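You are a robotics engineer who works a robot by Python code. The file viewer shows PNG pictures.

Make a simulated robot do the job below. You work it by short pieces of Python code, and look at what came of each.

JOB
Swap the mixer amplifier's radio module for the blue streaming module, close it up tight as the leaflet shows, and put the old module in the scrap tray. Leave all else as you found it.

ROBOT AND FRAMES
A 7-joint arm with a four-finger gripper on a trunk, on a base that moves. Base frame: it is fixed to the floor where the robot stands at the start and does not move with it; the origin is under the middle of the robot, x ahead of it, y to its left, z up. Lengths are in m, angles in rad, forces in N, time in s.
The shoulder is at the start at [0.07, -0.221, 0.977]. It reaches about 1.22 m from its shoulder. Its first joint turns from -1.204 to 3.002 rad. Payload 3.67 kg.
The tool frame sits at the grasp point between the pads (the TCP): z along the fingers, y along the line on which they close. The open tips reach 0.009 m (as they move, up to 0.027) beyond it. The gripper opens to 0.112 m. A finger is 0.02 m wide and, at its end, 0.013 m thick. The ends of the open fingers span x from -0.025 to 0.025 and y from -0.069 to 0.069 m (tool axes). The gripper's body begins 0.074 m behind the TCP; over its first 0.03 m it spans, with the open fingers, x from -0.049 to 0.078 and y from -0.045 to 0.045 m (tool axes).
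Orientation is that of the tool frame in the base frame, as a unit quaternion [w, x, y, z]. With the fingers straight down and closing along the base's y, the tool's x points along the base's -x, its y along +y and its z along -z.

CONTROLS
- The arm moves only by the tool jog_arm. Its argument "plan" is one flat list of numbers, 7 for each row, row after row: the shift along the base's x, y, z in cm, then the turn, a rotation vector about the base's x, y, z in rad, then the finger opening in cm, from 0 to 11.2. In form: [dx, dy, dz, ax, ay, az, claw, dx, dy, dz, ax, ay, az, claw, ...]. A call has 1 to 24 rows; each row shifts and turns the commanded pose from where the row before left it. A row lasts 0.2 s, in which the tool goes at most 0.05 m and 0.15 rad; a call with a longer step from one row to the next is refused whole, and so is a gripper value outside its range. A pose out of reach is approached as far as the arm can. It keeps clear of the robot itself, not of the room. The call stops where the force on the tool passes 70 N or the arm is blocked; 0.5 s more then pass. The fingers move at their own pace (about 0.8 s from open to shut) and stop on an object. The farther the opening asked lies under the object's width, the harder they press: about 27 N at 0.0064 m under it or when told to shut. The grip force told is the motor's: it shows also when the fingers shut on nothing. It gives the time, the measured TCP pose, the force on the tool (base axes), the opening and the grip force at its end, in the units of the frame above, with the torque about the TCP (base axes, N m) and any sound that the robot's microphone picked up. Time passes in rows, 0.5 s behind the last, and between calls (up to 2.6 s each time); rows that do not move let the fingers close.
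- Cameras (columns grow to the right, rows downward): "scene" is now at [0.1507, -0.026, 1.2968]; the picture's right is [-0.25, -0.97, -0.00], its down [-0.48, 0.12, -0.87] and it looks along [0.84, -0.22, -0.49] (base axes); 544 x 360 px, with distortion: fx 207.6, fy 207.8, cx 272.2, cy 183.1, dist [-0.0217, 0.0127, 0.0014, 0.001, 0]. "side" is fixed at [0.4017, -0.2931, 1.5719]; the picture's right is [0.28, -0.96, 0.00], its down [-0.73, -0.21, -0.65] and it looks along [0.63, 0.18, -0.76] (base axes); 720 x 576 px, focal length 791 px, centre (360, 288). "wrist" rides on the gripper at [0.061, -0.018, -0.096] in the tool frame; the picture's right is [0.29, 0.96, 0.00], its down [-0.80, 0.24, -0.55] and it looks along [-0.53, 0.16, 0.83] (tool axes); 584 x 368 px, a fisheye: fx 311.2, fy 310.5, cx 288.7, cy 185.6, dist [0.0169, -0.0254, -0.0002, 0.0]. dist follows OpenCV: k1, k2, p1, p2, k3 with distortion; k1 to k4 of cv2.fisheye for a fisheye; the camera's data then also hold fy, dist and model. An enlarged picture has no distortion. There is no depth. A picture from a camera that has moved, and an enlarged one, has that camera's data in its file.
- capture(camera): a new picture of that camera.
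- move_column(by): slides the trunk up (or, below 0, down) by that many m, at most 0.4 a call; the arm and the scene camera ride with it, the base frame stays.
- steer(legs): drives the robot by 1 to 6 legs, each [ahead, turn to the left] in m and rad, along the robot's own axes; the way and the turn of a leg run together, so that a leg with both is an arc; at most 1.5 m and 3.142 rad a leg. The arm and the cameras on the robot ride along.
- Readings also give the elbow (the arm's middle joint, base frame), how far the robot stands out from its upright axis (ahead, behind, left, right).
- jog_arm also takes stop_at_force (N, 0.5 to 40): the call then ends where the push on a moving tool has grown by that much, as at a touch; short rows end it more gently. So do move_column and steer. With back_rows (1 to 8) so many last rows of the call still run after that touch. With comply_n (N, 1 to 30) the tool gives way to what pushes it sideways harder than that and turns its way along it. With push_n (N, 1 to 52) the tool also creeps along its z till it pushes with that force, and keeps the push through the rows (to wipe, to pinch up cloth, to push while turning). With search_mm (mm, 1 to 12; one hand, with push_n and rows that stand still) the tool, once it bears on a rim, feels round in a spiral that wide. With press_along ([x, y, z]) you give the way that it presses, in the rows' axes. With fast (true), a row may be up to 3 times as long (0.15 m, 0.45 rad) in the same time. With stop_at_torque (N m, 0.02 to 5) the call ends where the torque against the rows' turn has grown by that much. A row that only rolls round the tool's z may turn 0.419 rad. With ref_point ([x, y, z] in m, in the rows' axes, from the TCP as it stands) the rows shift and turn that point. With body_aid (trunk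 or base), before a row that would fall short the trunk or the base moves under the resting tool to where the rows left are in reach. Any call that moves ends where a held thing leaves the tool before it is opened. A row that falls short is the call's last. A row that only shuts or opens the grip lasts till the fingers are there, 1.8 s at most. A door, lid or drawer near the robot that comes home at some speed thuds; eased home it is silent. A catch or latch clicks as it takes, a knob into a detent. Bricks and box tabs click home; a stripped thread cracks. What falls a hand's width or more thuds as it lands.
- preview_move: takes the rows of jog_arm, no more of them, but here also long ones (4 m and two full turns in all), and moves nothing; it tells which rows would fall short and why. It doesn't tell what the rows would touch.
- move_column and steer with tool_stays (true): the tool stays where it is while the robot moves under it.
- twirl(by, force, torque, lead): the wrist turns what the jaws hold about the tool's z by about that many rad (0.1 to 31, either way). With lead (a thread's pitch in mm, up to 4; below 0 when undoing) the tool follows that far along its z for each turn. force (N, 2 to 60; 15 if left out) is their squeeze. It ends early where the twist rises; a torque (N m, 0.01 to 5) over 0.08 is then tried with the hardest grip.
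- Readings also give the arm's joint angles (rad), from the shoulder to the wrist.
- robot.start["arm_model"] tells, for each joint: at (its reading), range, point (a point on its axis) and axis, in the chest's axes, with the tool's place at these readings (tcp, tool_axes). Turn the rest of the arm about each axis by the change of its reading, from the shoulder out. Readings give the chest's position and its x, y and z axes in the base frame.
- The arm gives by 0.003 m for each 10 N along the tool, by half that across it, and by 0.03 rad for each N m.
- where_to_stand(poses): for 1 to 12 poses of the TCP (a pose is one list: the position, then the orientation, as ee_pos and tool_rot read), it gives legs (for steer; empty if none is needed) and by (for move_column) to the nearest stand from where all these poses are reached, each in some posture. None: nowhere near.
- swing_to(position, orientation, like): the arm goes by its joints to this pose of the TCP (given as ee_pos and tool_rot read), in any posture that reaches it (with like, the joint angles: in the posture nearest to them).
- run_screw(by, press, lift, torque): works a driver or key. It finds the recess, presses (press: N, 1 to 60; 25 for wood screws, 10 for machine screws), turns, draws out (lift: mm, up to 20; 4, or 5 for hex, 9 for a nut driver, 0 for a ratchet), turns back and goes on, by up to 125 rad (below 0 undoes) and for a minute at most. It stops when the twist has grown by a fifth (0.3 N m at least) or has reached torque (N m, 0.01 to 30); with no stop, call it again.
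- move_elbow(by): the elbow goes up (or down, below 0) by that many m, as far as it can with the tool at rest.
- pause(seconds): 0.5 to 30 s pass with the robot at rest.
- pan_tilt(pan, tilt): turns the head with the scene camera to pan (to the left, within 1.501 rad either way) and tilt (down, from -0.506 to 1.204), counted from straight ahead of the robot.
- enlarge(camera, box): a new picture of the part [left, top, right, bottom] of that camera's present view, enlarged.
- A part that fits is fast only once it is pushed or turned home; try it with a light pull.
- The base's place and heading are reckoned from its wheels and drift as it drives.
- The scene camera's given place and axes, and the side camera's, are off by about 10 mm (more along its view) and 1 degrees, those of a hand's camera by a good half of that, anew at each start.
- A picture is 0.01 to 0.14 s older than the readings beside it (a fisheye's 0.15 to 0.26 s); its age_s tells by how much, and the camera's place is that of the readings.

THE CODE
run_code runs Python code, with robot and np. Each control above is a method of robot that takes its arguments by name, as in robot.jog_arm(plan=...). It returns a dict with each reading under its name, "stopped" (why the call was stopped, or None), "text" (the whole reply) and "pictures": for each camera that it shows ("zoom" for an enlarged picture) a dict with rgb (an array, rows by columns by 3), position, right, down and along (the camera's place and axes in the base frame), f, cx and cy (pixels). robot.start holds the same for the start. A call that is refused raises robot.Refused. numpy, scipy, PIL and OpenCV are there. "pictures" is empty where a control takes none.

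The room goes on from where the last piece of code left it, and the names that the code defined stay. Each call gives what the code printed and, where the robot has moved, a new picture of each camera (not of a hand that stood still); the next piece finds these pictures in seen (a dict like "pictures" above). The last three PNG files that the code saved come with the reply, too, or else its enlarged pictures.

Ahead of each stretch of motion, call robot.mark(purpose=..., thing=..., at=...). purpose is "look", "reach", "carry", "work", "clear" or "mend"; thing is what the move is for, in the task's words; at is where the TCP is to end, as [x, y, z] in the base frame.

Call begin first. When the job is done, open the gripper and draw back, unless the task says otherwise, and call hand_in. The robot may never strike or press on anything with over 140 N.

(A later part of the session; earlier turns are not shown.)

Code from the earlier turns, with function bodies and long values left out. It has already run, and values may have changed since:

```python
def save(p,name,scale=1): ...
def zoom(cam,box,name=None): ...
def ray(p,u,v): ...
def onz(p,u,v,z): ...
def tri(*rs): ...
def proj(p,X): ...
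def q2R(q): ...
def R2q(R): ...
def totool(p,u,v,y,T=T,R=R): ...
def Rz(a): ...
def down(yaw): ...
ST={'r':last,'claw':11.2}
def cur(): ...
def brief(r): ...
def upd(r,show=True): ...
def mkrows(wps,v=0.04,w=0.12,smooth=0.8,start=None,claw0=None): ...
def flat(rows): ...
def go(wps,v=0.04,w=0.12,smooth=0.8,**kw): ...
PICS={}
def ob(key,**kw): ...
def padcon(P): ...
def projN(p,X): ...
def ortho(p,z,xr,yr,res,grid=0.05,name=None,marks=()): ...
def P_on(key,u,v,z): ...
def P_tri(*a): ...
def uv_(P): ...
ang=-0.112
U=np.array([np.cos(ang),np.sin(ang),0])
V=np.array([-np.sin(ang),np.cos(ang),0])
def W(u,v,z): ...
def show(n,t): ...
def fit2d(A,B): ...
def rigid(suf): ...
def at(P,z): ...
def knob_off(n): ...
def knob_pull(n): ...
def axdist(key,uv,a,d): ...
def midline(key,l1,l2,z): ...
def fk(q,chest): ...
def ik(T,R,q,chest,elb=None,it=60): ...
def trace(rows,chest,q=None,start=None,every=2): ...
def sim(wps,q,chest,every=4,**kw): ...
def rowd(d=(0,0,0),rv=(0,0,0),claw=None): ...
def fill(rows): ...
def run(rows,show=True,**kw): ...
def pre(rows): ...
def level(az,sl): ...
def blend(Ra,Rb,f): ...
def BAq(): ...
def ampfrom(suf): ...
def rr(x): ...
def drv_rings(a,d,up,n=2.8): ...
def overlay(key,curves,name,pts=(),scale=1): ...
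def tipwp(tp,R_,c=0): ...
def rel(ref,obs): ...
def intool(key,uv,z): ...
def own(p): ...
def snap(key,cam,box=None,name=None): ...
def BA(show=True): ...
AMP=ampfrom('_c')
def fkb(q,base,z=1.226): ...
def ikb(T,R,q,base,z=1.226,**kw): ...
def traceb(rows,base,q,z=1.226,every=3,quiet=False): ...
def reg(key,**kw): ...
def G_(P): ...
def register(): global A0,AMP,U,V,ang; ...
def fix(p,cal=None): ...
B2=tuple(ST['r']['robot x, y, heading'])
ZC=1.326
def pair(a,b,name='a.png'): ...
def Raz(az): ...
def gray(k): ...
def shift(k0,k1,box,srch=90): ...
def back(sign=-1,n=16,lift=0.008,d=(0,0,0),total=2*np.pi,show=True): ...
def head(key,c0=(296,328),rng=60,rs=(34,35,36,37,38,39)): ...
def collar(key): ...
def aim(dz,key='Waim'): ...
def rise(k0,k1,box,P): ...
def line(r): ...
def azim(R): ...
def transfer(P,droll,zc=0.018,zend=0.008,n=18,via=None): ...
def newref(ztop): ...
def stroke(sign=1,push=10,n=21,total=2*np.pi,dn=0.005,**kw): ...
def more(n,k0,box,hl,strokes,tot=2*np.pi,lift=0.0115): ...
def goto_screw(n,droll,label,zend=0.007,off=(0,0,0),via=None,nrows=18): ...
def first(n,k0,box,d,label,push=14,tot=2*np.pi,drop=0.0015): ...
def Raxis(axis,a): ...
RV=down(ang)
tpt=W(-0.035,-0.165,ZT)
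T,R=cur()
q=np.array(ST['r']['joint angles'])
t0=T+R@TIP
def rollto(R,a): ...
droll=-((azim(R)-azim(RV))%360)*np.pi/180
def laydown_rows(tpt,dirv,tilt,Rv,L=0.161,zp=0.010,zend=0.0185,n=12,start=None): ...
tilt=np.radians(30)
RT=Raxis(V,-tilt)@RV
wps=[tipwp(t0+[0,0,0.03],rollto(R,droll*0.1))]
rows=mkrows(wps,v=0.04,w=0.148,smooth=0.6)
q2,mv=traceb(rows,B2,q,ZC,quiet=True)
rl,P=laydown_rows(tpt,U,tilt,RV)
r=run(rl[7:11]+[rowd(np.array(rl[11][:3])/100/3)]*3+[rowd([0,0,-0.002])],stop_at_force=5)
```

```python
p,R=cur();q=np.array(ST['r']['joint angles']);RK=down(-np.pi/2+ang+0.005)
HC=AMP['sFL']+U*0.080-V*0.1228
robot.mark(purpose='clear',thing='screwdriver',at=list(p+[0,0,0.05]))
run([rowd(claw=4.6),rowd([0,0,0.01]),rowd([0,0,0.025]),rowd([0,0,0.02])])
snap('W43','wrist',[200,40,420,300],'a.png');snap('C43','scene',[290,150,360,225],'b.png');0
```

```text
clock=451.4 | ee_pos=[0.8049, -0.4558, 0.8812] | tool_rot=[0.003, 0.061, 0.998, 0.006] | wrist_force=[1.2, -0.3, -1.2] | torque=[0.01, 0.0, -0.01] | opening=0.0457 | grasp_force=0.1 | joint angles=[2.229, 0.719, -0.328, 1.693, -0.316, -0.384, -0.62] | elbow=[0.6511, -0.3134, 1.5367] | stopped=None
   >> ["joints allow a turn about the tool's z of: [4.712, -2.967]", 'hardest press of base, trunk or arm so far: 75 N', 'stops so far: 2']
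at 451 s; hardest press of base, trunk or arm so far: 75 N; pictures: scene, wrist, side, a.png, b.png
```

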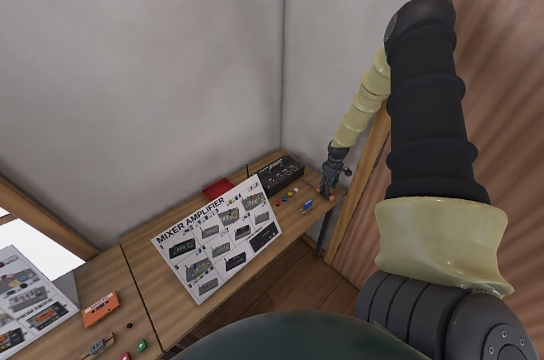

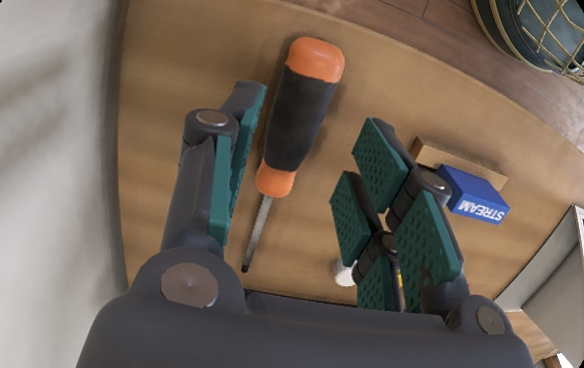

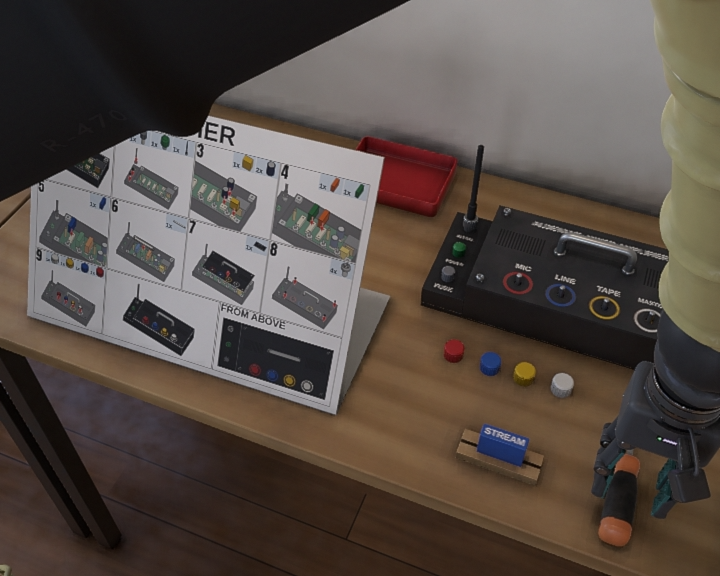

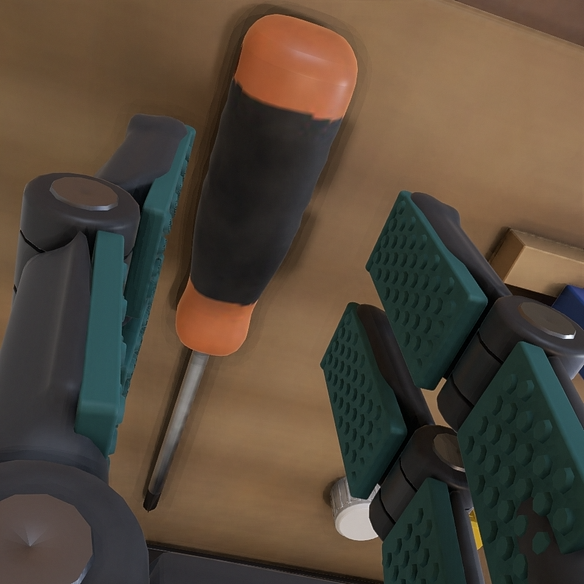

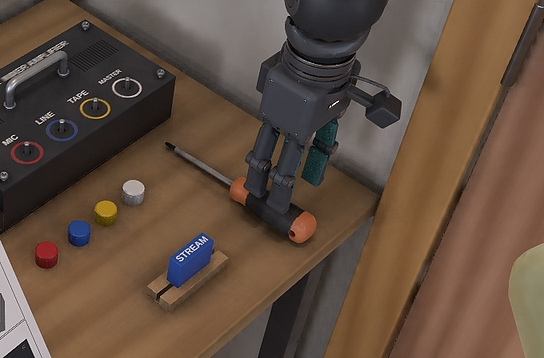

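```python
p,R=cur();q=np.array(ST['r']['joint angles'])
rows=mkrows([(p*0.6+at(HC,0)*0.4+[0,0,0.42],blend(R,RK,0.45),3.6),(at(HC,0.965),RK,3.6),(at(HC,0.912),RK,3.6)],v=0.04,w=0.14,smooth=0.6)
q2,mv=traceb(rows,B2,q,ZC,every=5);print(mv,len(rows));assert mv>-0.125
robot.mark(purpose='reach',thing='lid handle',at=list(at(HC,0.905)))
run(rows)
snap('W44','wrist');snap('W44a','wrist',[200,20,440,300],'a.png');snap('S44','side',[470,190,720,390],'b.png');0
```

```text
1 [ 2.23  0.7  -0.33  1.69 -0.28 -0.39 -0.57] elb uvz [-0.35 -0.03  1.54] wr [-0.18 -0.16  1.11] [] 0.0
6 [ 2.19  0.46 -0.34  1.59  0.07 -0.53 -0.03] elb uvz [-0.28  0.06  1.56] wr [-0.08 -0.12  1.17] [] 0.0
11 [ 2.03  0.23 -0.39  1.35  0.38 -0.72  0.6 ] elb uvz [-0.19  0.16  1.52] wr [ 0.05 -0.08  1.18] [] 0.0
14 [ 1.92  0.2  -0.38  1.25  0.45 -0.73  0.76] elb uvz [-0.17  0.17  1.47] wr [ 0.08 -0.07  1.13] [] 0.0
-0.03043655056281233 14
clock=455.3 | ee_pos=[1.0917, -0.3952, 0.9114] | tool_rot=[-0.003, 0.747, 0.665, -0.001] | wrist_force=[-1.0, 1.2, 0.2] | torque=[0.0, 0.0, 0.0] | opening=0.0356 | grasp_force=0.0 | joint angles=[1.913, 0.206, -0.377, 1.236, 0.433, -0.74, 0.768] | elbow=[0.8681, -0.1283, 1.4682] | stopped=None
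   >> ["joints allow a turn about the tool's z of: [2.618, -4.538]", 'hardest press of base, trunk or arm so far: 75 N', 'stops so far: 2']
at 455 s; hardest press of base, trunk or arm so far: 75 N; pictures: scene, wrist, side, a.png, b.png
```

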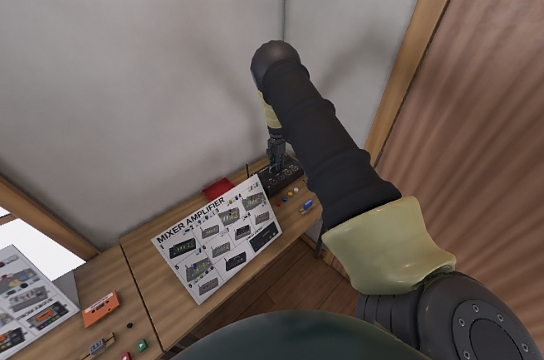

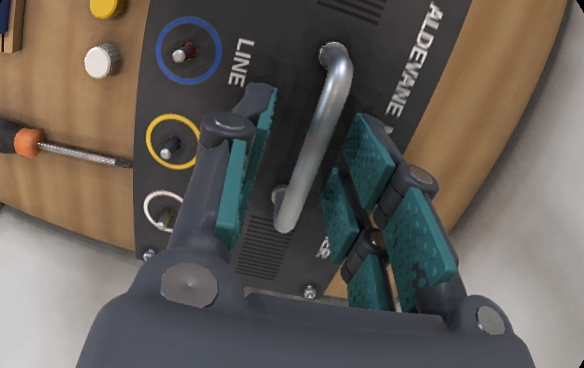

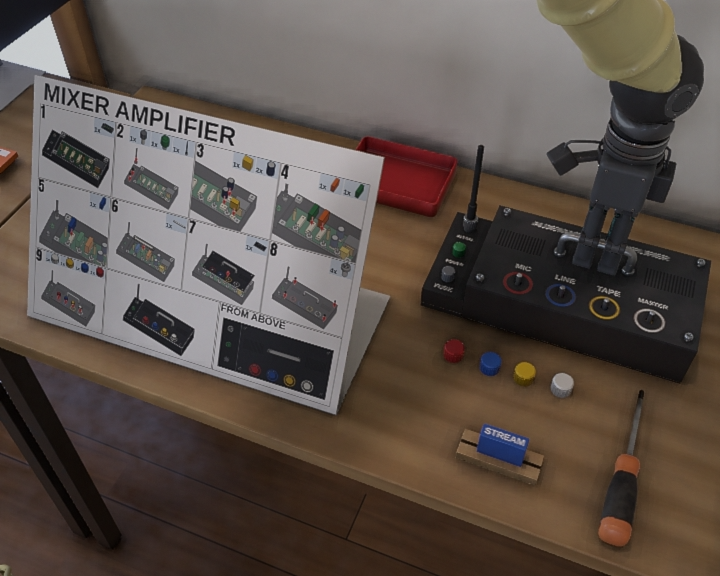

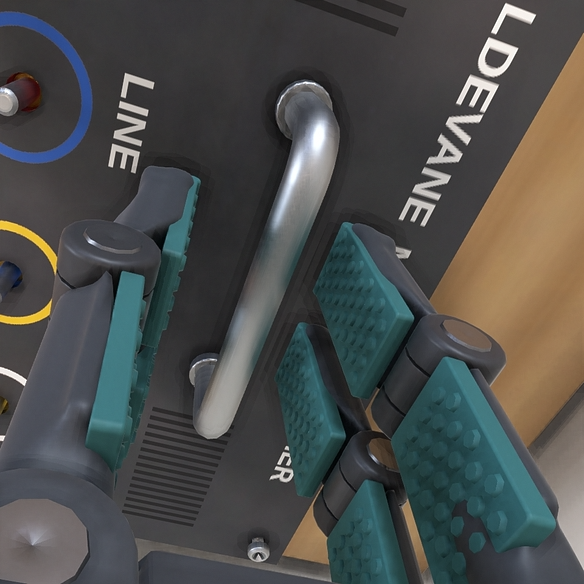

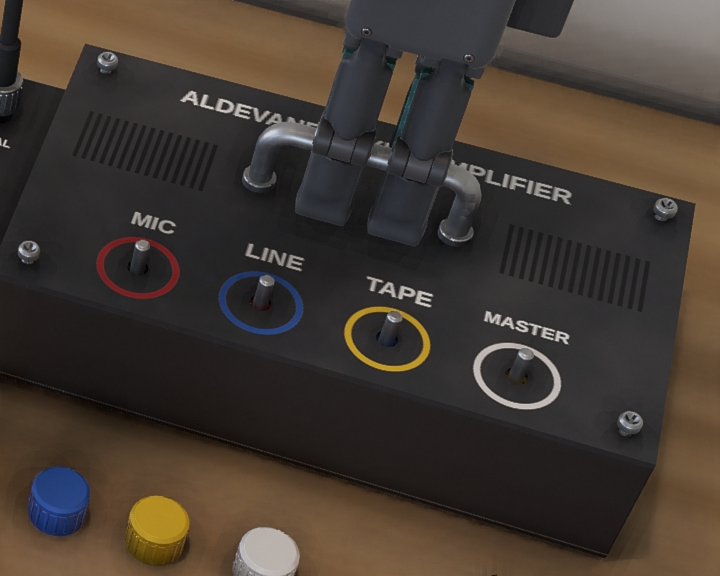

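```python
pw=PICS['W44a']
f1=P_on('W44a',304,111,0.869);f2=P_on('W44a',207,372,0.869);bc=P_on('W44a',279,245,0.897)
print([pw['R'].T@(x-pw['T']) for x in (f1,f2,bc)],P_on('W44a',397,35,0.8657)-AMP['v3'])
m=(f1+f2)/2;d=m-pw['T'];d[2]=-0.007;print(d)
run([rowd(d*0.7,claw=2.4),rowd(d*0.3),rowd(claw=0)])
snap('WL0','wrist');snap('WL0a','wrist',[110,0,260,270],'a.png');snap('SL0','side',[470,190,720,390]);snap('SL0a','side',[490,260,590,320]);snap('SL0b','side',[590,285,690,345])
LID0=(PICS['WL0']['T'].copy(),PICS['WL0']['R'].copy())
robot.mark(purpose='work',thing='lid: lift off',at=list(cur()[0]+[0,0,0.025]))
r=run([rowd([0,0,0.002])]*3+[rowd([0,0,0.004])]*5,stop_at_force=12)
snap('SL1','side',[470,170,720,370],'b.png');0
```

```text
[array([0.0433, 0.0027, 0.0417]), array([-0.0393,  0.0013,  0.0412]), array([0.0189, 0.0024, 0.0135])] [ 0.0033  0.001  -0.0009]
[ 0.0019  0.002  -0.007 ]
clock=456.3 | ee_pos=[1.0927, -0.3951, 0.9051] | tool_rot=[-0.001, 0.746, 0.666, -0.001] | wrist_force=[-0.7, 0.7, -0.2] | torque=[-0.15, 0.07, -0.04] | opening=0.009 | grasp_force=26.6 | joint angles=[1.904, 0.206, -0.374, 1.234, 0.435, -0.73, 0.768] | elbow=[0.8731, -0.1311, 1.4659] | stopped=None
   >> ["joints allow a turn about the tool's z of: [2.618, -4.538]", 'hardest press of base, trunk or arm so far: 75 N', 'stops so far: 2']
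clock=458.3 | ee_pos=[1.0926, -0.3933, 0.931] | tool_rot=[-0.001, 0.746, 0.666, 0.001] | wrist_force=[-0.2, 0.7, -2.7] | torque=[-0.01, -0.08, 0.03] | opening=0.009 | grasp_force=26.5 | joint angles=[1.946, 0.199, -0.384, 1.257, 0.428, -0.745, 0.77] | elbow=[0.8687, -0.1231, 1.4875] | stopped=None
   >> ["joints allow a turn about the tool's z of: [2.618, -4.538]", 'hardest press of base, trunk or arm so far: 75 N', 'stops so far: 2']
at 458 s; hardest press of base, trunk or arm so far: 75 N; pictures: scene, wrist, side, a.png, b.png
```

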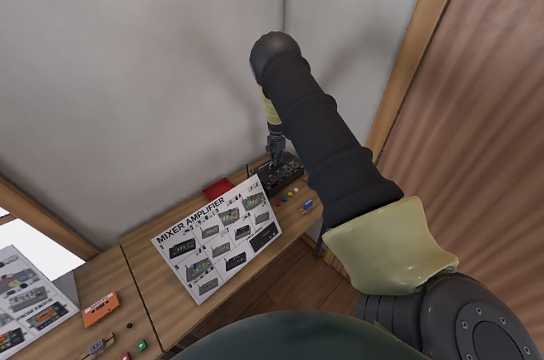

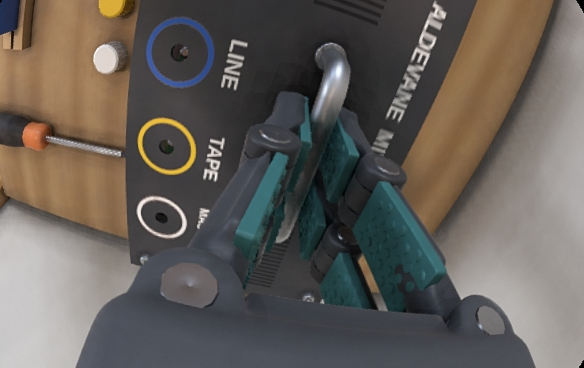

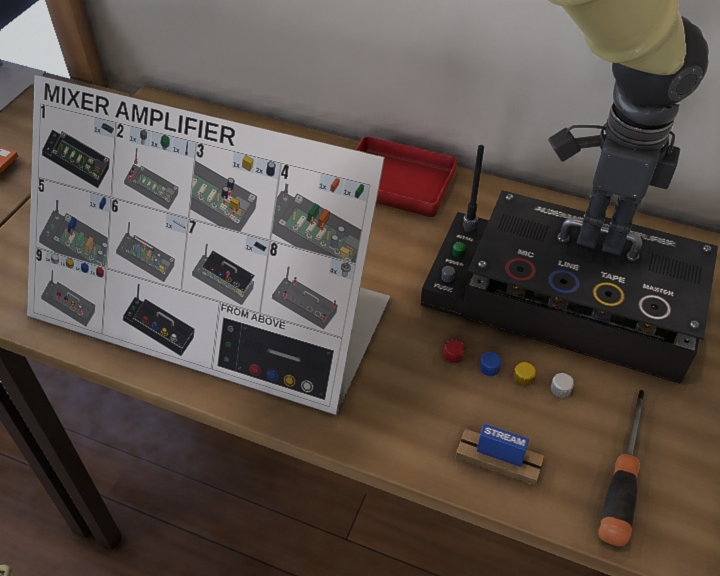

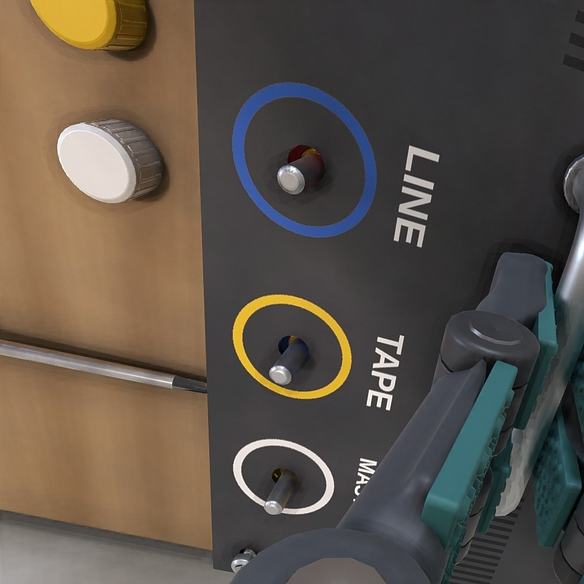

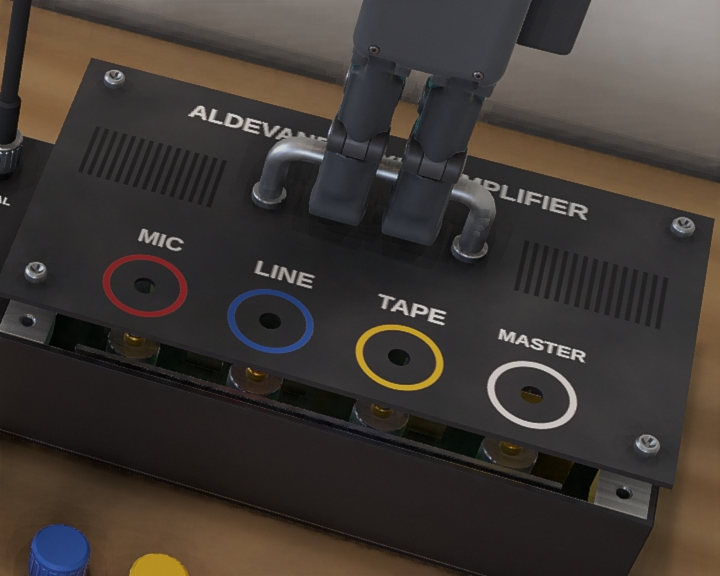

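```python
p,R=cur();q=np.array(ST['r']['joint angles']);LP=W(0.125,0.50,0)
rows=mkrows([(at(p,1.02),RK,0),(W(0.105,0.02,1.075),RK,0),(W(0.125,0.36,1.075),RK,0),(at(LP,1.0),RK,0),(at(LP,0.87),RK,0)],v=0.04,smooth=0.8)
P=p+np.cumsum(np.array(rows)[:,:3]/100,0);print(np.round([uv_(x) for x in P],3).tolist())
q2,mv=traceb(rows,B2,q,ZC,every=6);print(mv,len(rows));pre(rows)
# the lid's left edge is 0.135 left of the hand; the aerial is at v=0.097, top 0.98
for x in P:
    u_,v_,z_=uv_(x)
    if abs(v_-0.097)<0.145: assert z_-0.046>0.992,(v_,z_)
robot.mark(purpose='carry',thing='lid',at=list(at(LP,0.842)))
run(rows)
snap('S46','side',[470,190,720,390],'a.png');snap('C46','scene',[245,140,325,220],'b.png');0
```

```text
[[0.083, -0.067, 0.951], [0.083, -0.065, 0.988], [0.087, -0.053, 1.021], [0.093, -0.027, 1.044], [0.1, 0.006, 1.063], [0.105, 0.042, 1.072], [0.108, 0.08, 1.075], [0.111, 0.119, 1.075], [0.113, 0.159, 1.075], [0.115, 0.198, 1.075], [0.118, 0.237, 1.075], [0.12, 0.276, 1.075], [0.122, 0.315, 1.074], [0.124, 0.353, 1.07], [0.125, 0.389, 1.058], [0.125, 0.424, 1.04], [0.125, 0.458, 1.021], [0.125, 0.485, 0.998], [0.125, 0.498, 0.967], [0.125, 0.5, 0.929], [0.125, 0.5, 0.89], [0.125, 0.5, 0.87]]
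1 [ 1.97  0.19 -0.39  1.27  0.42 -0.76  0.77] elb uvz [-0.17  0.17  1.49] wr [ 0.08 -0.07  1.17] [] 0.0
7 [ 2.19 -0.04 -0.38  1.46  0.45 -0.81  0.91] elb uvz [-0.19  0.3   1.6 ] wr [0.11 0.08 1.29] [] 0.0
13 [ 2.26 -0.33 -0.23  1.57  0.56 -0.78  1.12] elb uvz [-0.21  0.46  1.61] wr [0.12 0.31 1.29] [] 0.0
19 [ 2.13 -0.55 -0.14  1.49  0.64 -0.7   1.31] elb uvz [-0.2   0.56  1.53] wr [0.13 0.5  1.19] [2] 0.0
22 [ 1.96 -0.54 -0.17  1.41  0.65 -0.62  1.32] elb uvz [-0.17  0.55  1.46] wr [0.13 0.5  1.09] [2] 0.0
0.17443891042647658 22
every row is in reach
clock=463.2 | ee_pos=[1.2025, 0.1669, 0.8708] | tool_rot=[-0.001, 0.746, 0.666, 0.001] | wrist_force=[0.9, -0.5, -3.1] | torque=[0.0, -0.05, -0.02] | opening=0.009 | grasp_force=27.0 | joint angles=[1.967, -0.288, 0.152, 1.414, -0.058, -0.538, 1.794] | elbow=[0.9293, 0.1348, 1.4885] | stopped=None
   >> ["joints allow a turn about the tool's z of: [1.396, -5.411]", 'hardest press of base, trunk or arm so far: 75 N', 'stops so far: 2']
at 463 s; hardest press of base, trunk or arm so far: 75 N; pictures: scene, wrist, side, a.png, b.png
```

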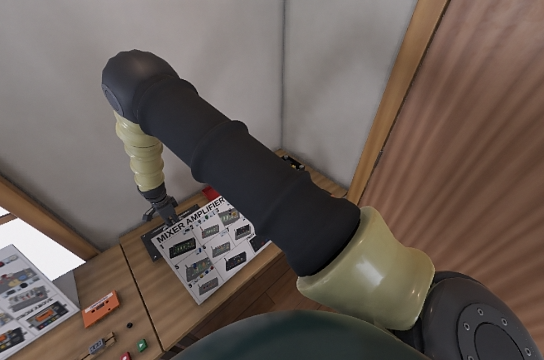

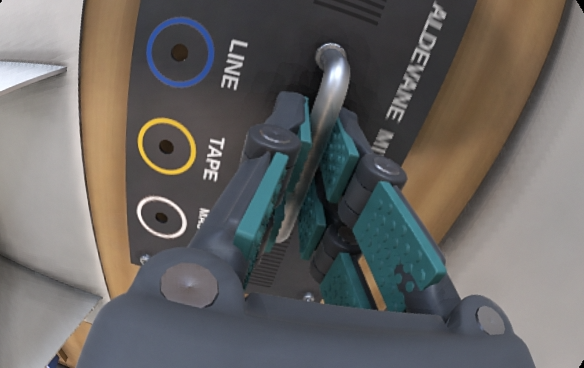

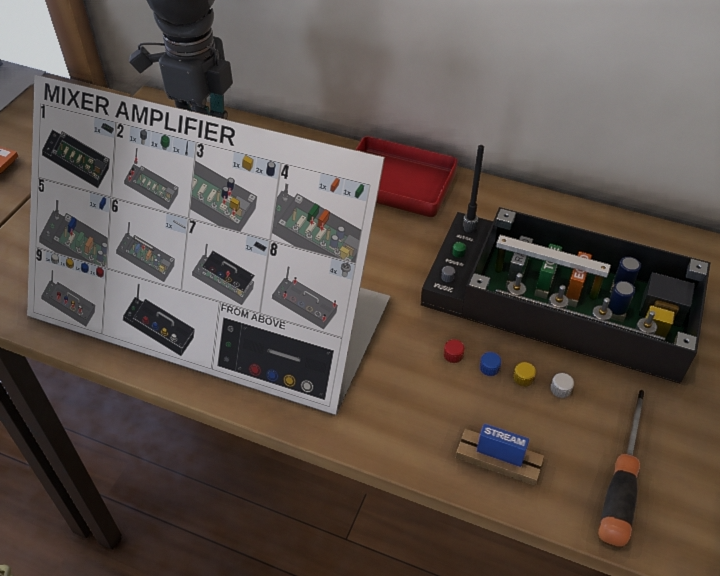

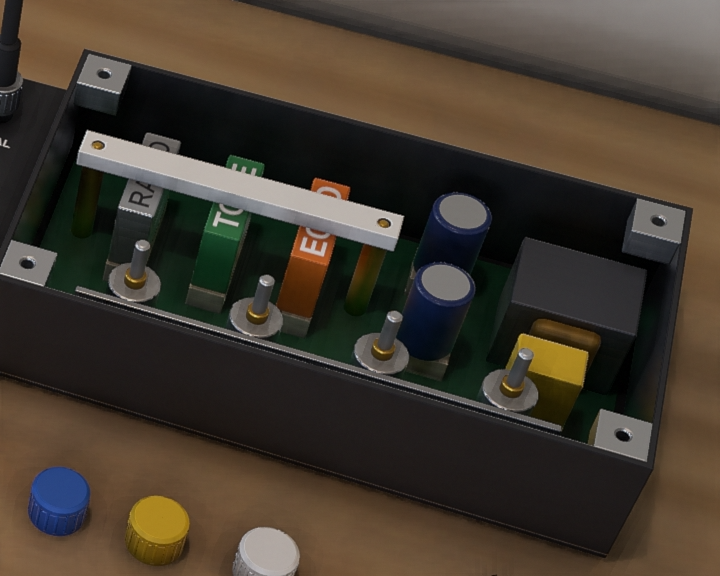

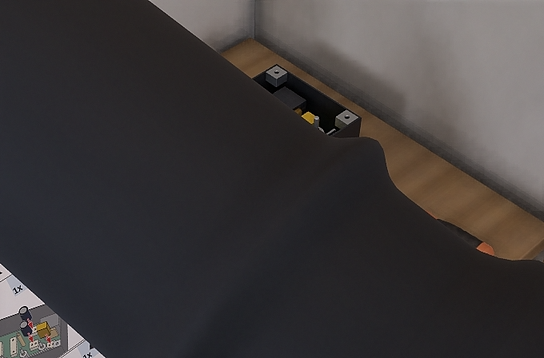

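```python
import inspect
print(cur(), uv_(cur()[0]))
for c in ['side','scene','wrist']:
    snap('n_'+c,c,None,c+'.png')
```

```text
(array([1.2025, 0.1669, 0.8708]), array([[ 0.113 ,  0.9936,  0.0002],
       [ 0.9936, -0.113 ,  0.0028],
       [ 0.0028, -0.0002, -1.    ]])) [0.1244 0.5018 0.8708]
at 463 s; hardest press of base, trunk or arm so far: 75 N; pictures: side.png, scene.png, wrist.png
```

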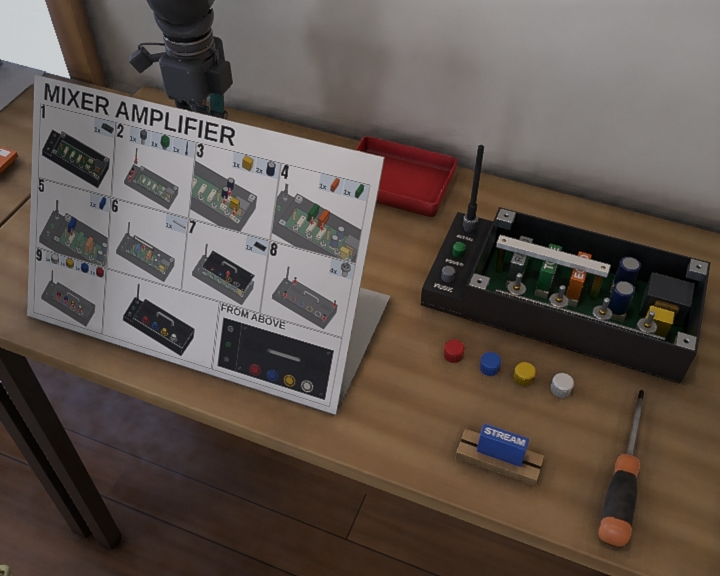

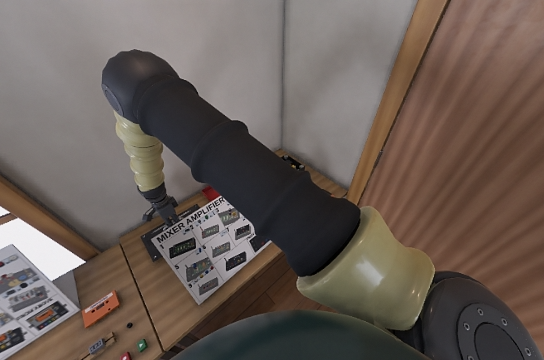

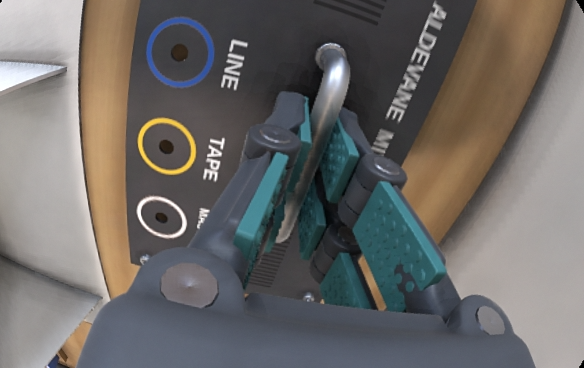

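```python
T,R=cur()
robot.mark(purpose='carry',thing='lid',at=[T[0],T[1],0.8414])
r=run([rowd([0,0,-0.010]),rowd([0,0,-0.009])]+[rowd([0,0,-0.002])]*8,stop_at_force=4)
snap('WLd','wrist',None,'a.png')
```

```text
clock=466.1 | ee_pos=[1.2037, 0.1647, 0.8404] | tool_rot=[-0.001, 0.746, 0.666, 0.0] | wrist_force=[0.7, 0.4, -2.2] | torque=[-0.09, -0.06, -0.03] | opening=0.009 | grasp_force=27.4 | joint angles=[1.911, -0.29, 0.14, 1.377, -0.07, -0.524, 1.799] | elbow=[0.9343, 0.1351, 1.4598] | stopped=stopped in row 10: the force on the tool changed by as much as was asked; the commanded pose now lies on the row's line, as far along as the tool got
   >> ["joints allow a turn about the tool's z of: [1.396, -5.411]", 'hardest press of base, trunk or arm so far: 75 N', 'stops so far: 2', "stopped in row 10: the force on the tool changed by as much as was asked; the commanded pose now lies on the row's line, as far along as the tool got"]
at 466 s; hardest press of base, trunk or arm so far: 75 N; pictures: scene, wrist, side, a.png
```

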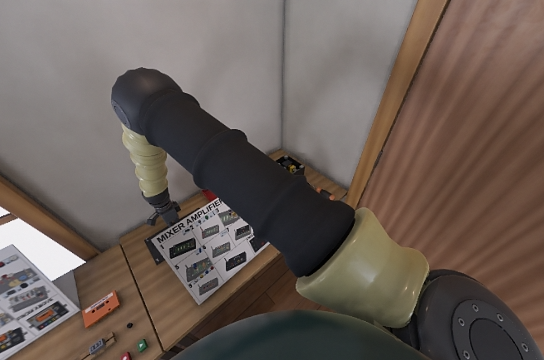

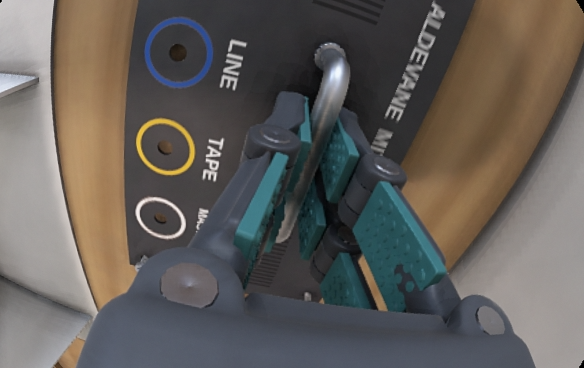

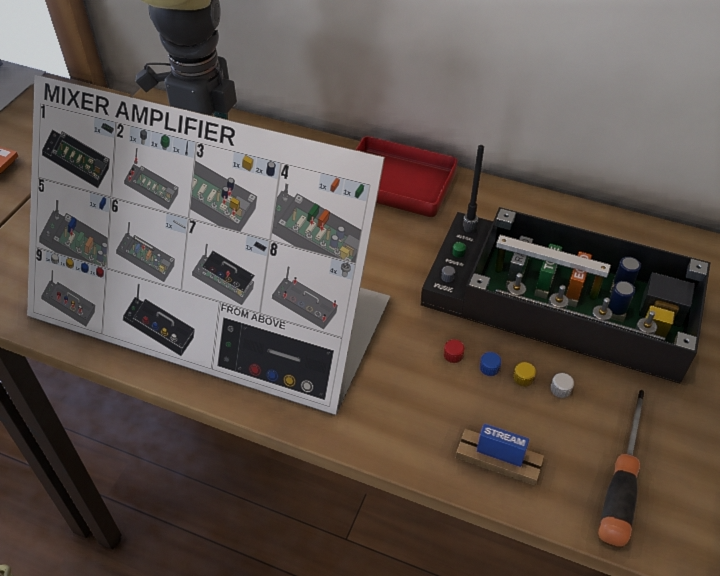

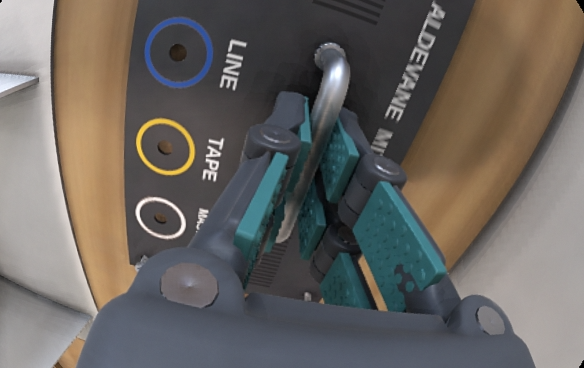

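```python
LIDP=cur()
snap('WLd1','wrist',[100,220,340,320],'a.png')
snap('S47','side',[485,215,625,315],'b.png')
snap('S48','side',[445,405,555,495],'c.png')
print(ST['r']['wrist_force'])
```

```text
[0.7, 0.4, -2.2]
at 466 s; hardest press of base, trunk or arm so far: 75 N; pictures: a.png, b.png, c.png
```

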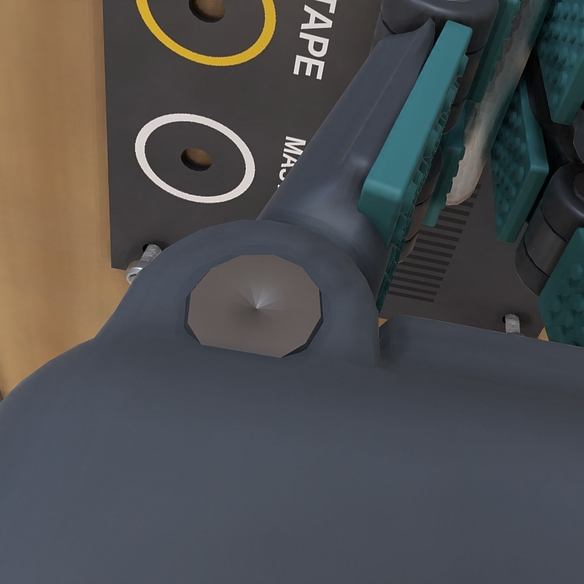

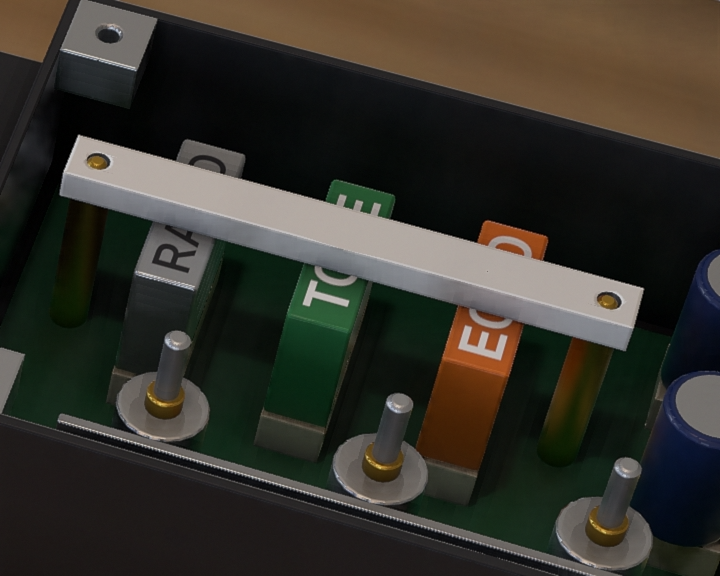

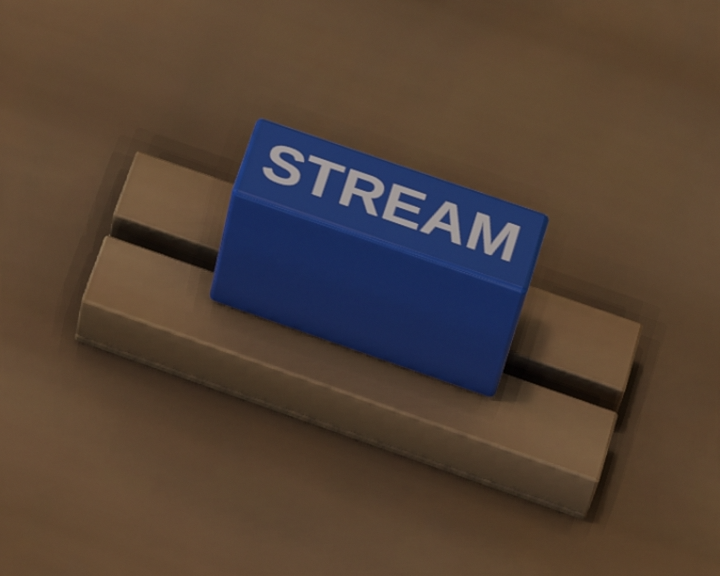

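```python
for k in ['red','blue','yel','sBL','sFL']: print(k,uv_(AMP[k]),projN(PICS['S47'],AMP[k]))
for z in [0.8777]:
    for n,uv in dict(red=(176,339),blue=(399,402),yel=(627,467)).items(): print(n,z,uv_(P_on('S47',*uv,z)))
for z in [0.8617,0.8637]:
    print('BL',z,uv_(P_on('S47',110,34,z)))
for z in [0.850,0.855,0.860]:
    for n,uv in dict(c1=(79,135),c2=(63,168),c3=(643,288),c4=(632,323),h1=(97,161),h2=(609,300)).items(): print(n,z,uv_(P_on('S47',*uv,z)))
p=fix(PICS['S47']);print(p['position'],uv_(p['position']))
snap('C47','scene',[265,140,325,190],'a.png')
```

```text
red [0.0138 0.0089 0.8865] [180.5651 323.8656]
blue [ 0.014  -0.043   0.8865] [401.8656 387.4467]
yel [ 0.0143 -0.095   0.8865] [630.6084 452.5488]
sBL [0.1262 0.0535 0.8702] [114.432   15.7268]
sFL [0.0015 0.053  0.8701] [-25.8789 353.6887]
red 0.8777 [0.0171 0.0095 0.8777]
blue 0.8777 [ 0.0176 -0.0432  0.8777]
yel 0.8777 [ 0.018  -0.0956  0.8777]
BL 0.8617 [0.1283 0.054  0.8617]
BL 0.8637 [0.1262 0.0537 0.8637]
c1 0.85 [0.1018 0.0531 0.85  ]
c2 0.85 [0.0889 0.0536 0.85  ]
c3 0.85 [ 0.1033 -0.0896  0.85  ]
c4 0.85 [ 0.0906 -0.0893  0.85  ]
h1 0.85 [0.0946 0.0464 0.85  ]
h2 0.85 [ 0.0961 -0.0826  0.85  ]
c1 0.855 [0.0968 0.0524 0.855 ]
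c2 0.855 [0.0839 0.0529 0.855 ]
c3 0.855 [ 0.0982 -0.0893  0.855 ]
c4 0.855 [ 0.0856 -0.0891  0.855 ]
h1 0.855 [0.0896 0.0457 0.855 ]
h2 0.855 [ 0.0911 -0.0824  0.855 ]
c1 0.86 [0.0917 0.0516 0.86  ]
c2 0.86 [0.0789 0.0521 0.86  ]
c3 0.86 [ 0.0931 -0.0891  0.86  ]
c4 0.86 [ 0.0806 -0.0889  0.86  ]
h1 0.86 [0.0845 0.0449 0.86  ]
h2 0.86 [ 0.086  -0.0823  0.86  ]
[ 0.3703 -0.2963  1.5841] [-0.6459 -0.0583  1.5841]
at 466 s; hardest press of base, trunk or arm so far: 75 N; pictures: a.png
```

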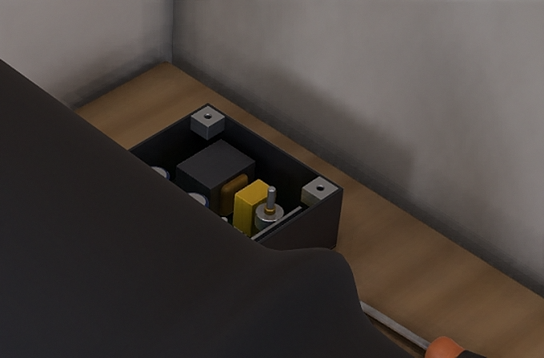

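```python
T,R=cur();LIDP=(T.copy(),R.copy())
tgt=W(0.089,-0.018,0.955)
rows=[rowd(claw=3.2)]+mkrows([(T+[0,0,0.07],RK,3.2),(W(0.12,0.44,1.0),RK,3.2),(W(0.11,0.28,1.06),RK,3.2),(W(0.095,0.04,1.06),RK,3.2),(W(0.089,-0.018,1.0),RK,3.2),(tgt,RK,3.2)],v=0.045,claw0=3.2)
print(len(rows));q=np.array(ST['r']['joint angles']);print(traceb(fill(rows),B2,q,ZC,every=4))
P=T+np.cumsum(np.array([r_[:3] for r_ in rows]),0)/100
print(np.round([uv_(p) for p in P],3))
```

```text
18
1 [ 1.91 -0.29  0.14  1.38 -0.07 -0.52  1.8 ] elb uvz [-0.14  0.44  1.46] wr [0.13 0.5  1.06] [] 0.0
5 [ 2.15 -0.2   0.18  1.53 -0.07 -0.61  1.74] elb uvz [-0.18  0.4   1.57] wr [0.12 0.45 1.2 ] [] 0.0
9 [ 2.26  0.02  0.1   1.6  -0.14 -0.67  1.59] elb uvz [-0.21  0.29  1.63] wr [0.11 0.29 1.27] [] 0.0
13 [ 2.25  0.23  0.    1.52 -0.22 -0.73  1.41] elb uvz [-0.24  0.18  1.61] wr [0.1  0.11 1.28] [] 0.0
17 [ 2.09  0.39 -0.02  1.36 -0.26 -0.72  1.27] elb uvz [-0.23  0.1   1.53] wr [ 0.09 -0.01  1.2 ] [] 0.0
18 [ 2.06  0.4  -0.02  1.34 -0.26 -0.7   1.26] elb uvz [-0.23  0.09  1.52] wr [ 0.09 -0.02  1.17] [] 0.0
(array([ 2.0586,  0.3971, -0.0174,  1.3416, -0.2615, -0.7019,  1.2611]), np.float64(0.09269615786409269))
[[ 0.126  0.5    0.84 ]
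 [ 0.126  0.499  0.863]
 [ 0.125  0.492  0.906]
 [ 0.123  0.475  0.945]
 [ 0.121  0.449  0.98 ]
 [ 0.119  0.415  1.006]
 [ 0.116  0.375  1.024]
 [ 0.113  0.333  1.04 ]
 [ 0.111  0.291  1.052]
 [ 0.108  0.247  1.059]
 [ 0.105  0.203  1.06 ]
 [ 0.102  0.158  1.06 ]
 [ 0.1    0.113  1.06 ]
 [ 0.097  0.07   1.057]
 [ 0.094  0.031  1.043]
 [ 0.091  0.002  1.014]
 [ 0.089 -0.014  0.976]
 [ 0.089 -0.018  0.955]]
at 466 s; hardest press of base, trunk or arm so far: 75 N; pictures: none, as the robot has not moved
```

```python
robot.mark(purpose='clear',thing='lid',at=list(T+[0,0,0.07]))
r=run(rows[:3],show=False) if False else None
robot.mark(purpose='reach',thing='retaining bar',at=list(tgt))
r=run(rows)
snap('WB0','wrist',None);snap('WB0a','wrist',[170,0,420,190],'a.png');snap('SB0','side',[485,215,625,315],'b.png')
```

```text
clock=470.4 | ee_pos=[1.1042, -0.3484, 0.9558] | tool_rot=[-0.002, 0.749, 0.663, 0.0] | wrist_force=[-0.4, -0.5, 0.0] | torque=[0.0, -0.01, 0.0] | opening=0.0324 | grasp_force=0.0 | joint angles=[2.058, 0.393, -0.03, 1.339, -0.239, -0.703, 1.248] | elbow=[0.8048, -0.1987, 1.5198] | stopped=None
   >> ["joints allow a turn about the tool's z of: [2.443, -4.712]", 'hardest press of base, trunk or arm so far: 75 N', 'stops so far: 2']
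at 470 s; hardest press of base, trunk or arm so far: 75 N; pictures: scene, wrist, side, a.png, b.png
```

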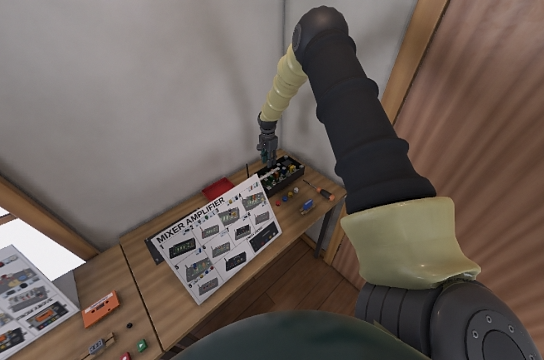

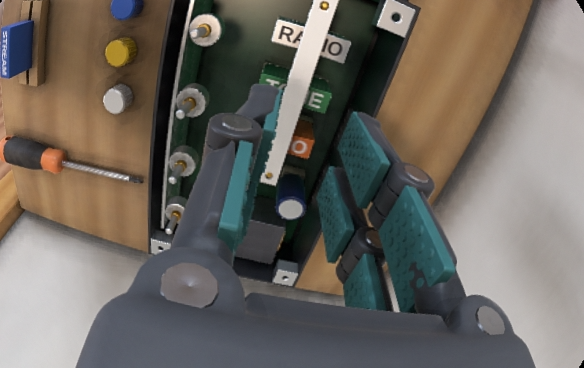

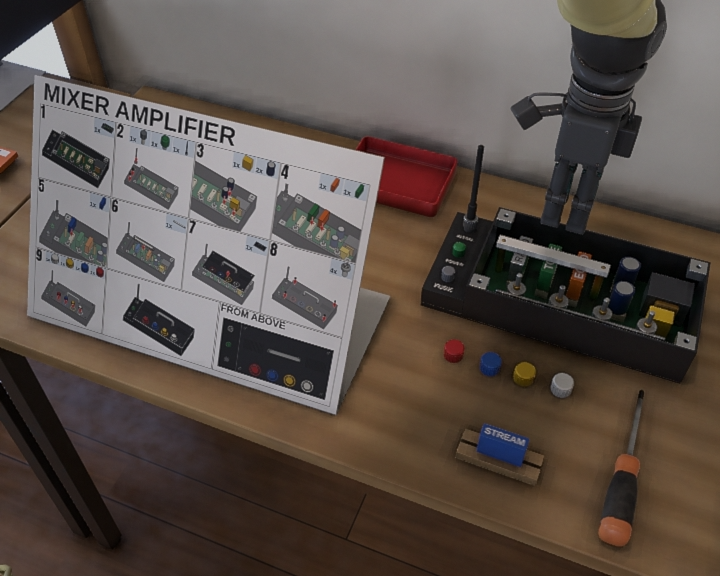

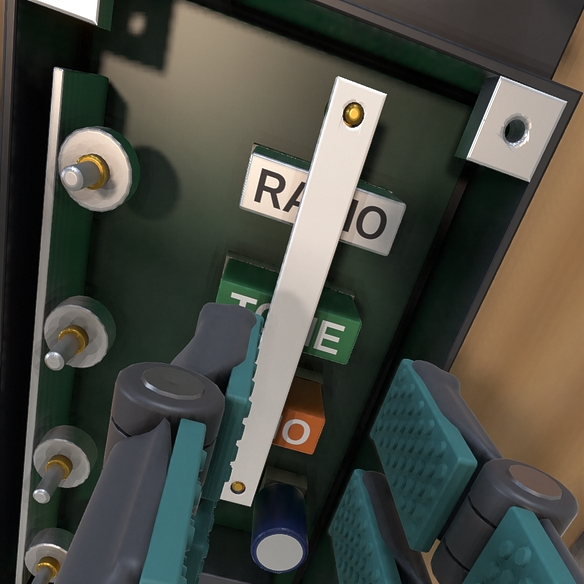

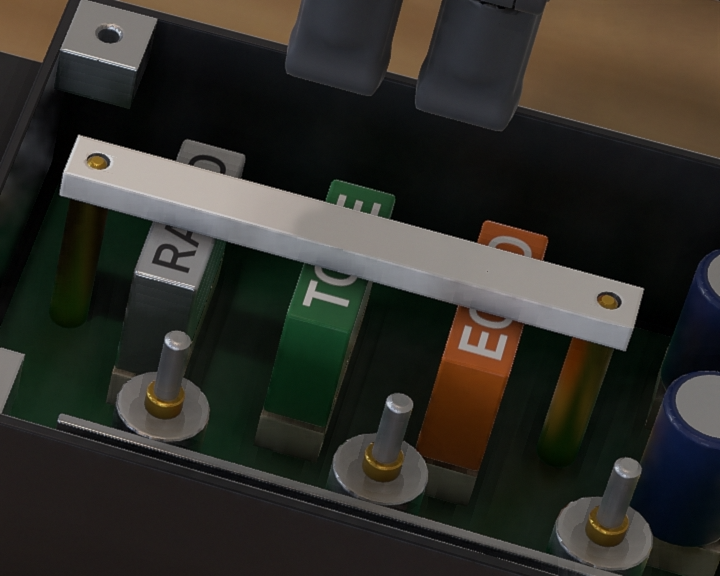

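```python
obs=dict(BL=((110,34),(514,131)),h1=((97,161),(353,114)),h2=((609,300),(238,487)),c1=((79,135),(386,94)),c2=((63,168),(336,76)),c3=((643,288),(251,505)),
 red=((176,339),(72,178)),blue=((399,402),(55,361)),yel=((627,467),(42,495)),
 radFL=((136,272),(252,151)),radFR=((197,287),(239,206)),radBL=((185,139),(406,203)),radBR=((245,154),(391,255)),
 toneBR=((397,193),(348,364)),echoBR=((549,236),(313,453)))
OB={}
for n,(a,b) in obs.items():
    t=P_tri(('SB0',*a),('WB0a',*b));OB[n]=t[0];show(n,t)
print()
ref=at(AMP['sBL'],0.8637)
for n,(a,b) in obs.items():
    t=rel(ref,[('SB0',obs['BL'][0],a),('WB0a',obs['BL'][1],b)]);show(n,t)
snap('C48','scene',[245,135,310,190],'a.png')
snap('C49','scene',[135,200,195,265],'b.png')
```

```text
BL [ 1.1544 -0.2786  0.8599] [0.1303 0.0537 0.8599] [0.0006 0.0006]
h1 [ 1.109  -0.2822  0.8588] [0.0857 0.0446 0.8588] [0.0005 0.0005]
h2 [ 1.0934 -0.4082  0.8607] [ 0.0853 -0.0823  0.8607] [0.0001 0.0001]
c1 [ 1.1169 -0.2764  0.8589] [0.0928 0.0514 0.8589] [0.0004 0.0004]
c2 [ 1.1024 -0.2746  0.8607] [0.0782 0.0514 0.8607] [0.0006 0.0006]
c3 [ 1.0996 -0.4158  0.8607] [ 0.0924 -0.0891  0.8607] [0. 0.]
red [ 1.0368 -0.3089  0.8775] [0.0172 0.0094 0.8775] [0.0001 0.0001]
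blue [ 1.0306 -0.3611  0.8779] [ 0.0173 -0.0431  0.8779] [0.0001 0.0001]
yel [ 1.0242 -0.4128  0.8781] [ 0.0172 -0.0952  0.8781] [0.0004 0.0004]
radFL [ 1.0824 -0.2967  0.85  ] [0.061  0.0271 0.85  ] [0. 0.]
radFR [ 1.0805 -0.3119  0.8509] [0.061  0.0117 0.8509] [0. 0.]
radBL [ 1.1317 -0.3023  0.8502] [0.1107 0.0275 0.8502] [0.0003 0.0003]
radBR [ 1.1313 -0.3178  0.8494] [0.1122 0.012  0.8494] [0.0005 0.0005]
toneBR [ 1.1257 -0.3559  0.8513] [ 0.1112 -0.0265  0.8513] [0.0002 0.0002]
echoBR [ 1.1206 -0.3937  0.8514] [ 0.1106 -0.0646  0.8514] [0. 0.]

BL [ 1.1502 -0.2783  0.8637] [0.1262 0.0535 0.8637] [0. 0.]
h1 [ 1.1061 -0.2819  0.8617] [0.0828 0.0446 0.8617] [0.0001 0.0001]
h2 [ 1.0903 -0.4068  0.8623] [ 0.0822 -0.0812  0.8623] [0.0016 0.0016]
c1 [ 1.1138 -0.2761  0.8619] [0.0897 0.0513 0.8619] [0.0002 0.0002]
c2 [ 1.0997 -0.2744  0.8634] [0.0755 0.0513 0.8634] [0. 0.]
c3 [ 1.0965 -0.4143  0.8622] [ 0.0892 -0.088   0.8622] [0.0017 0.0017]
red [ 1.0351 -0.3084  0.8791] [0.0155 0.0098 0.8791] [0.0007 0.0007]
blue [ 1.0287 -0.3601  0.8793] [ 0.0153 -0.0423  0.8793] [0.0012 0.0012]
yel [ 1.022  -0.4115  0.8792] [ 0.0149 -0.0942  0.8792] [0.0019 0.0019]
radFL [ 1.0798 -0.2962  0.8526] [0.0584 0.0273 0.8526] [0.0008 0.0008]
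radFR [ 1.0779 -0.3112  0.8534] [0.0583 0.0121 0.8534] [0.0009 0.0009]
radBL [ 1.1281 -0.3016  0.8535] [0.1069 0.0277 0.8535] [0.0005 0.0005]
radBR [ 1.1277 -0.3169  0.8526] [0.1084 0.0124 0.8526] [0.0006 0.0006]
toneBR [ 1.1222 -0.3547  0.8538] [ 0.1075 -0.0257  0.8538] [0.0012 0.0012]
echoBR [ 1.1172 -0.3922  0.8534] [ 0.1071 -0.0636  0.8534] [0.0016 0.0016]
at 470 s; hardest press of base, trunk or arm so far: 75 N; pictures: a.png, b.png
```

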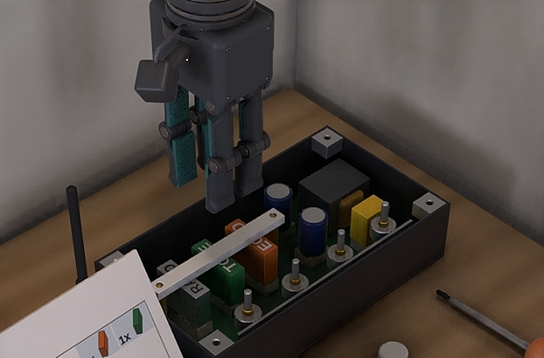

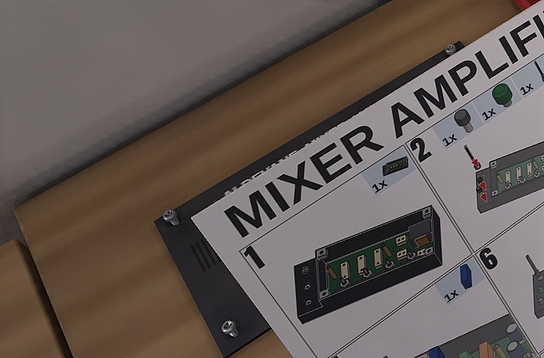

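```python
T,R=cur();print(uv_(T))
BARC=(OB['h1']+OB['h2'])/2;bu=uv_(BARC);print(bu)
tgt=at(BARC,0.8800)
robot.mark(purpose='reach',thing='retaining bar',at=list(tgt))
d=tgt-T
r=run([rowd([d[0]*0.6,d[1]*0.6,-0.02],claw=3.0),rowd([d[0]*0.4,d[1]*0.4,-0.03]),rowd([0,0,d[2]+0.05+0.010])],show=False)
r=run([rowd([0,0,-0.002])]*5,stop_at_force=3)
snap('WB1','wrist',[170,0,420,190],'a.png');snap('SB1','side',[485,215,625,315],'b.png');snap('CB1','scene',[245,135,310,190],'c.png')
```

```text
[ 0.0889 -0.0216  0.9558]
[ 0.0855 -0.0188  0.8598]
clock=473.0 | ee_pos=[1.101, -0.3425, 0.8825] | tool_rot=[-0.002, 0.749, 0.663, 0.0] | wrist_force=[-0.2, -0.5, 0.9] | torque=[-0.01, 0.01, 0.03] | opening=0.0299 | grasp_force=0.1 | joint angles=[1.943, 0.394, 0.0, 1.299, -0.237, -0.635, 1.251] | elbow=[0.8255, -0.2011, 1.4716] | stopped=stopped in row 5: the force on the tool changed by as much as was asked; the commanded pose now lies on the row's line, as far along as the tool got
   >> ["joints allow a turn about the tool's z of: [2.443, -4.712]", 'hardest press of base, trunk or arm so far: 75 N', 'stops so far: 2', "stopped in row 5: the force on the tool changed by as much as was asked; the commanded pose now lies on the row's line, as far along as the tool got"]
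at 473 s; hardest press of base, trunk or arm so far: 75 N; pictures: scene, wrist, side, a.png, b.png, c.png
```

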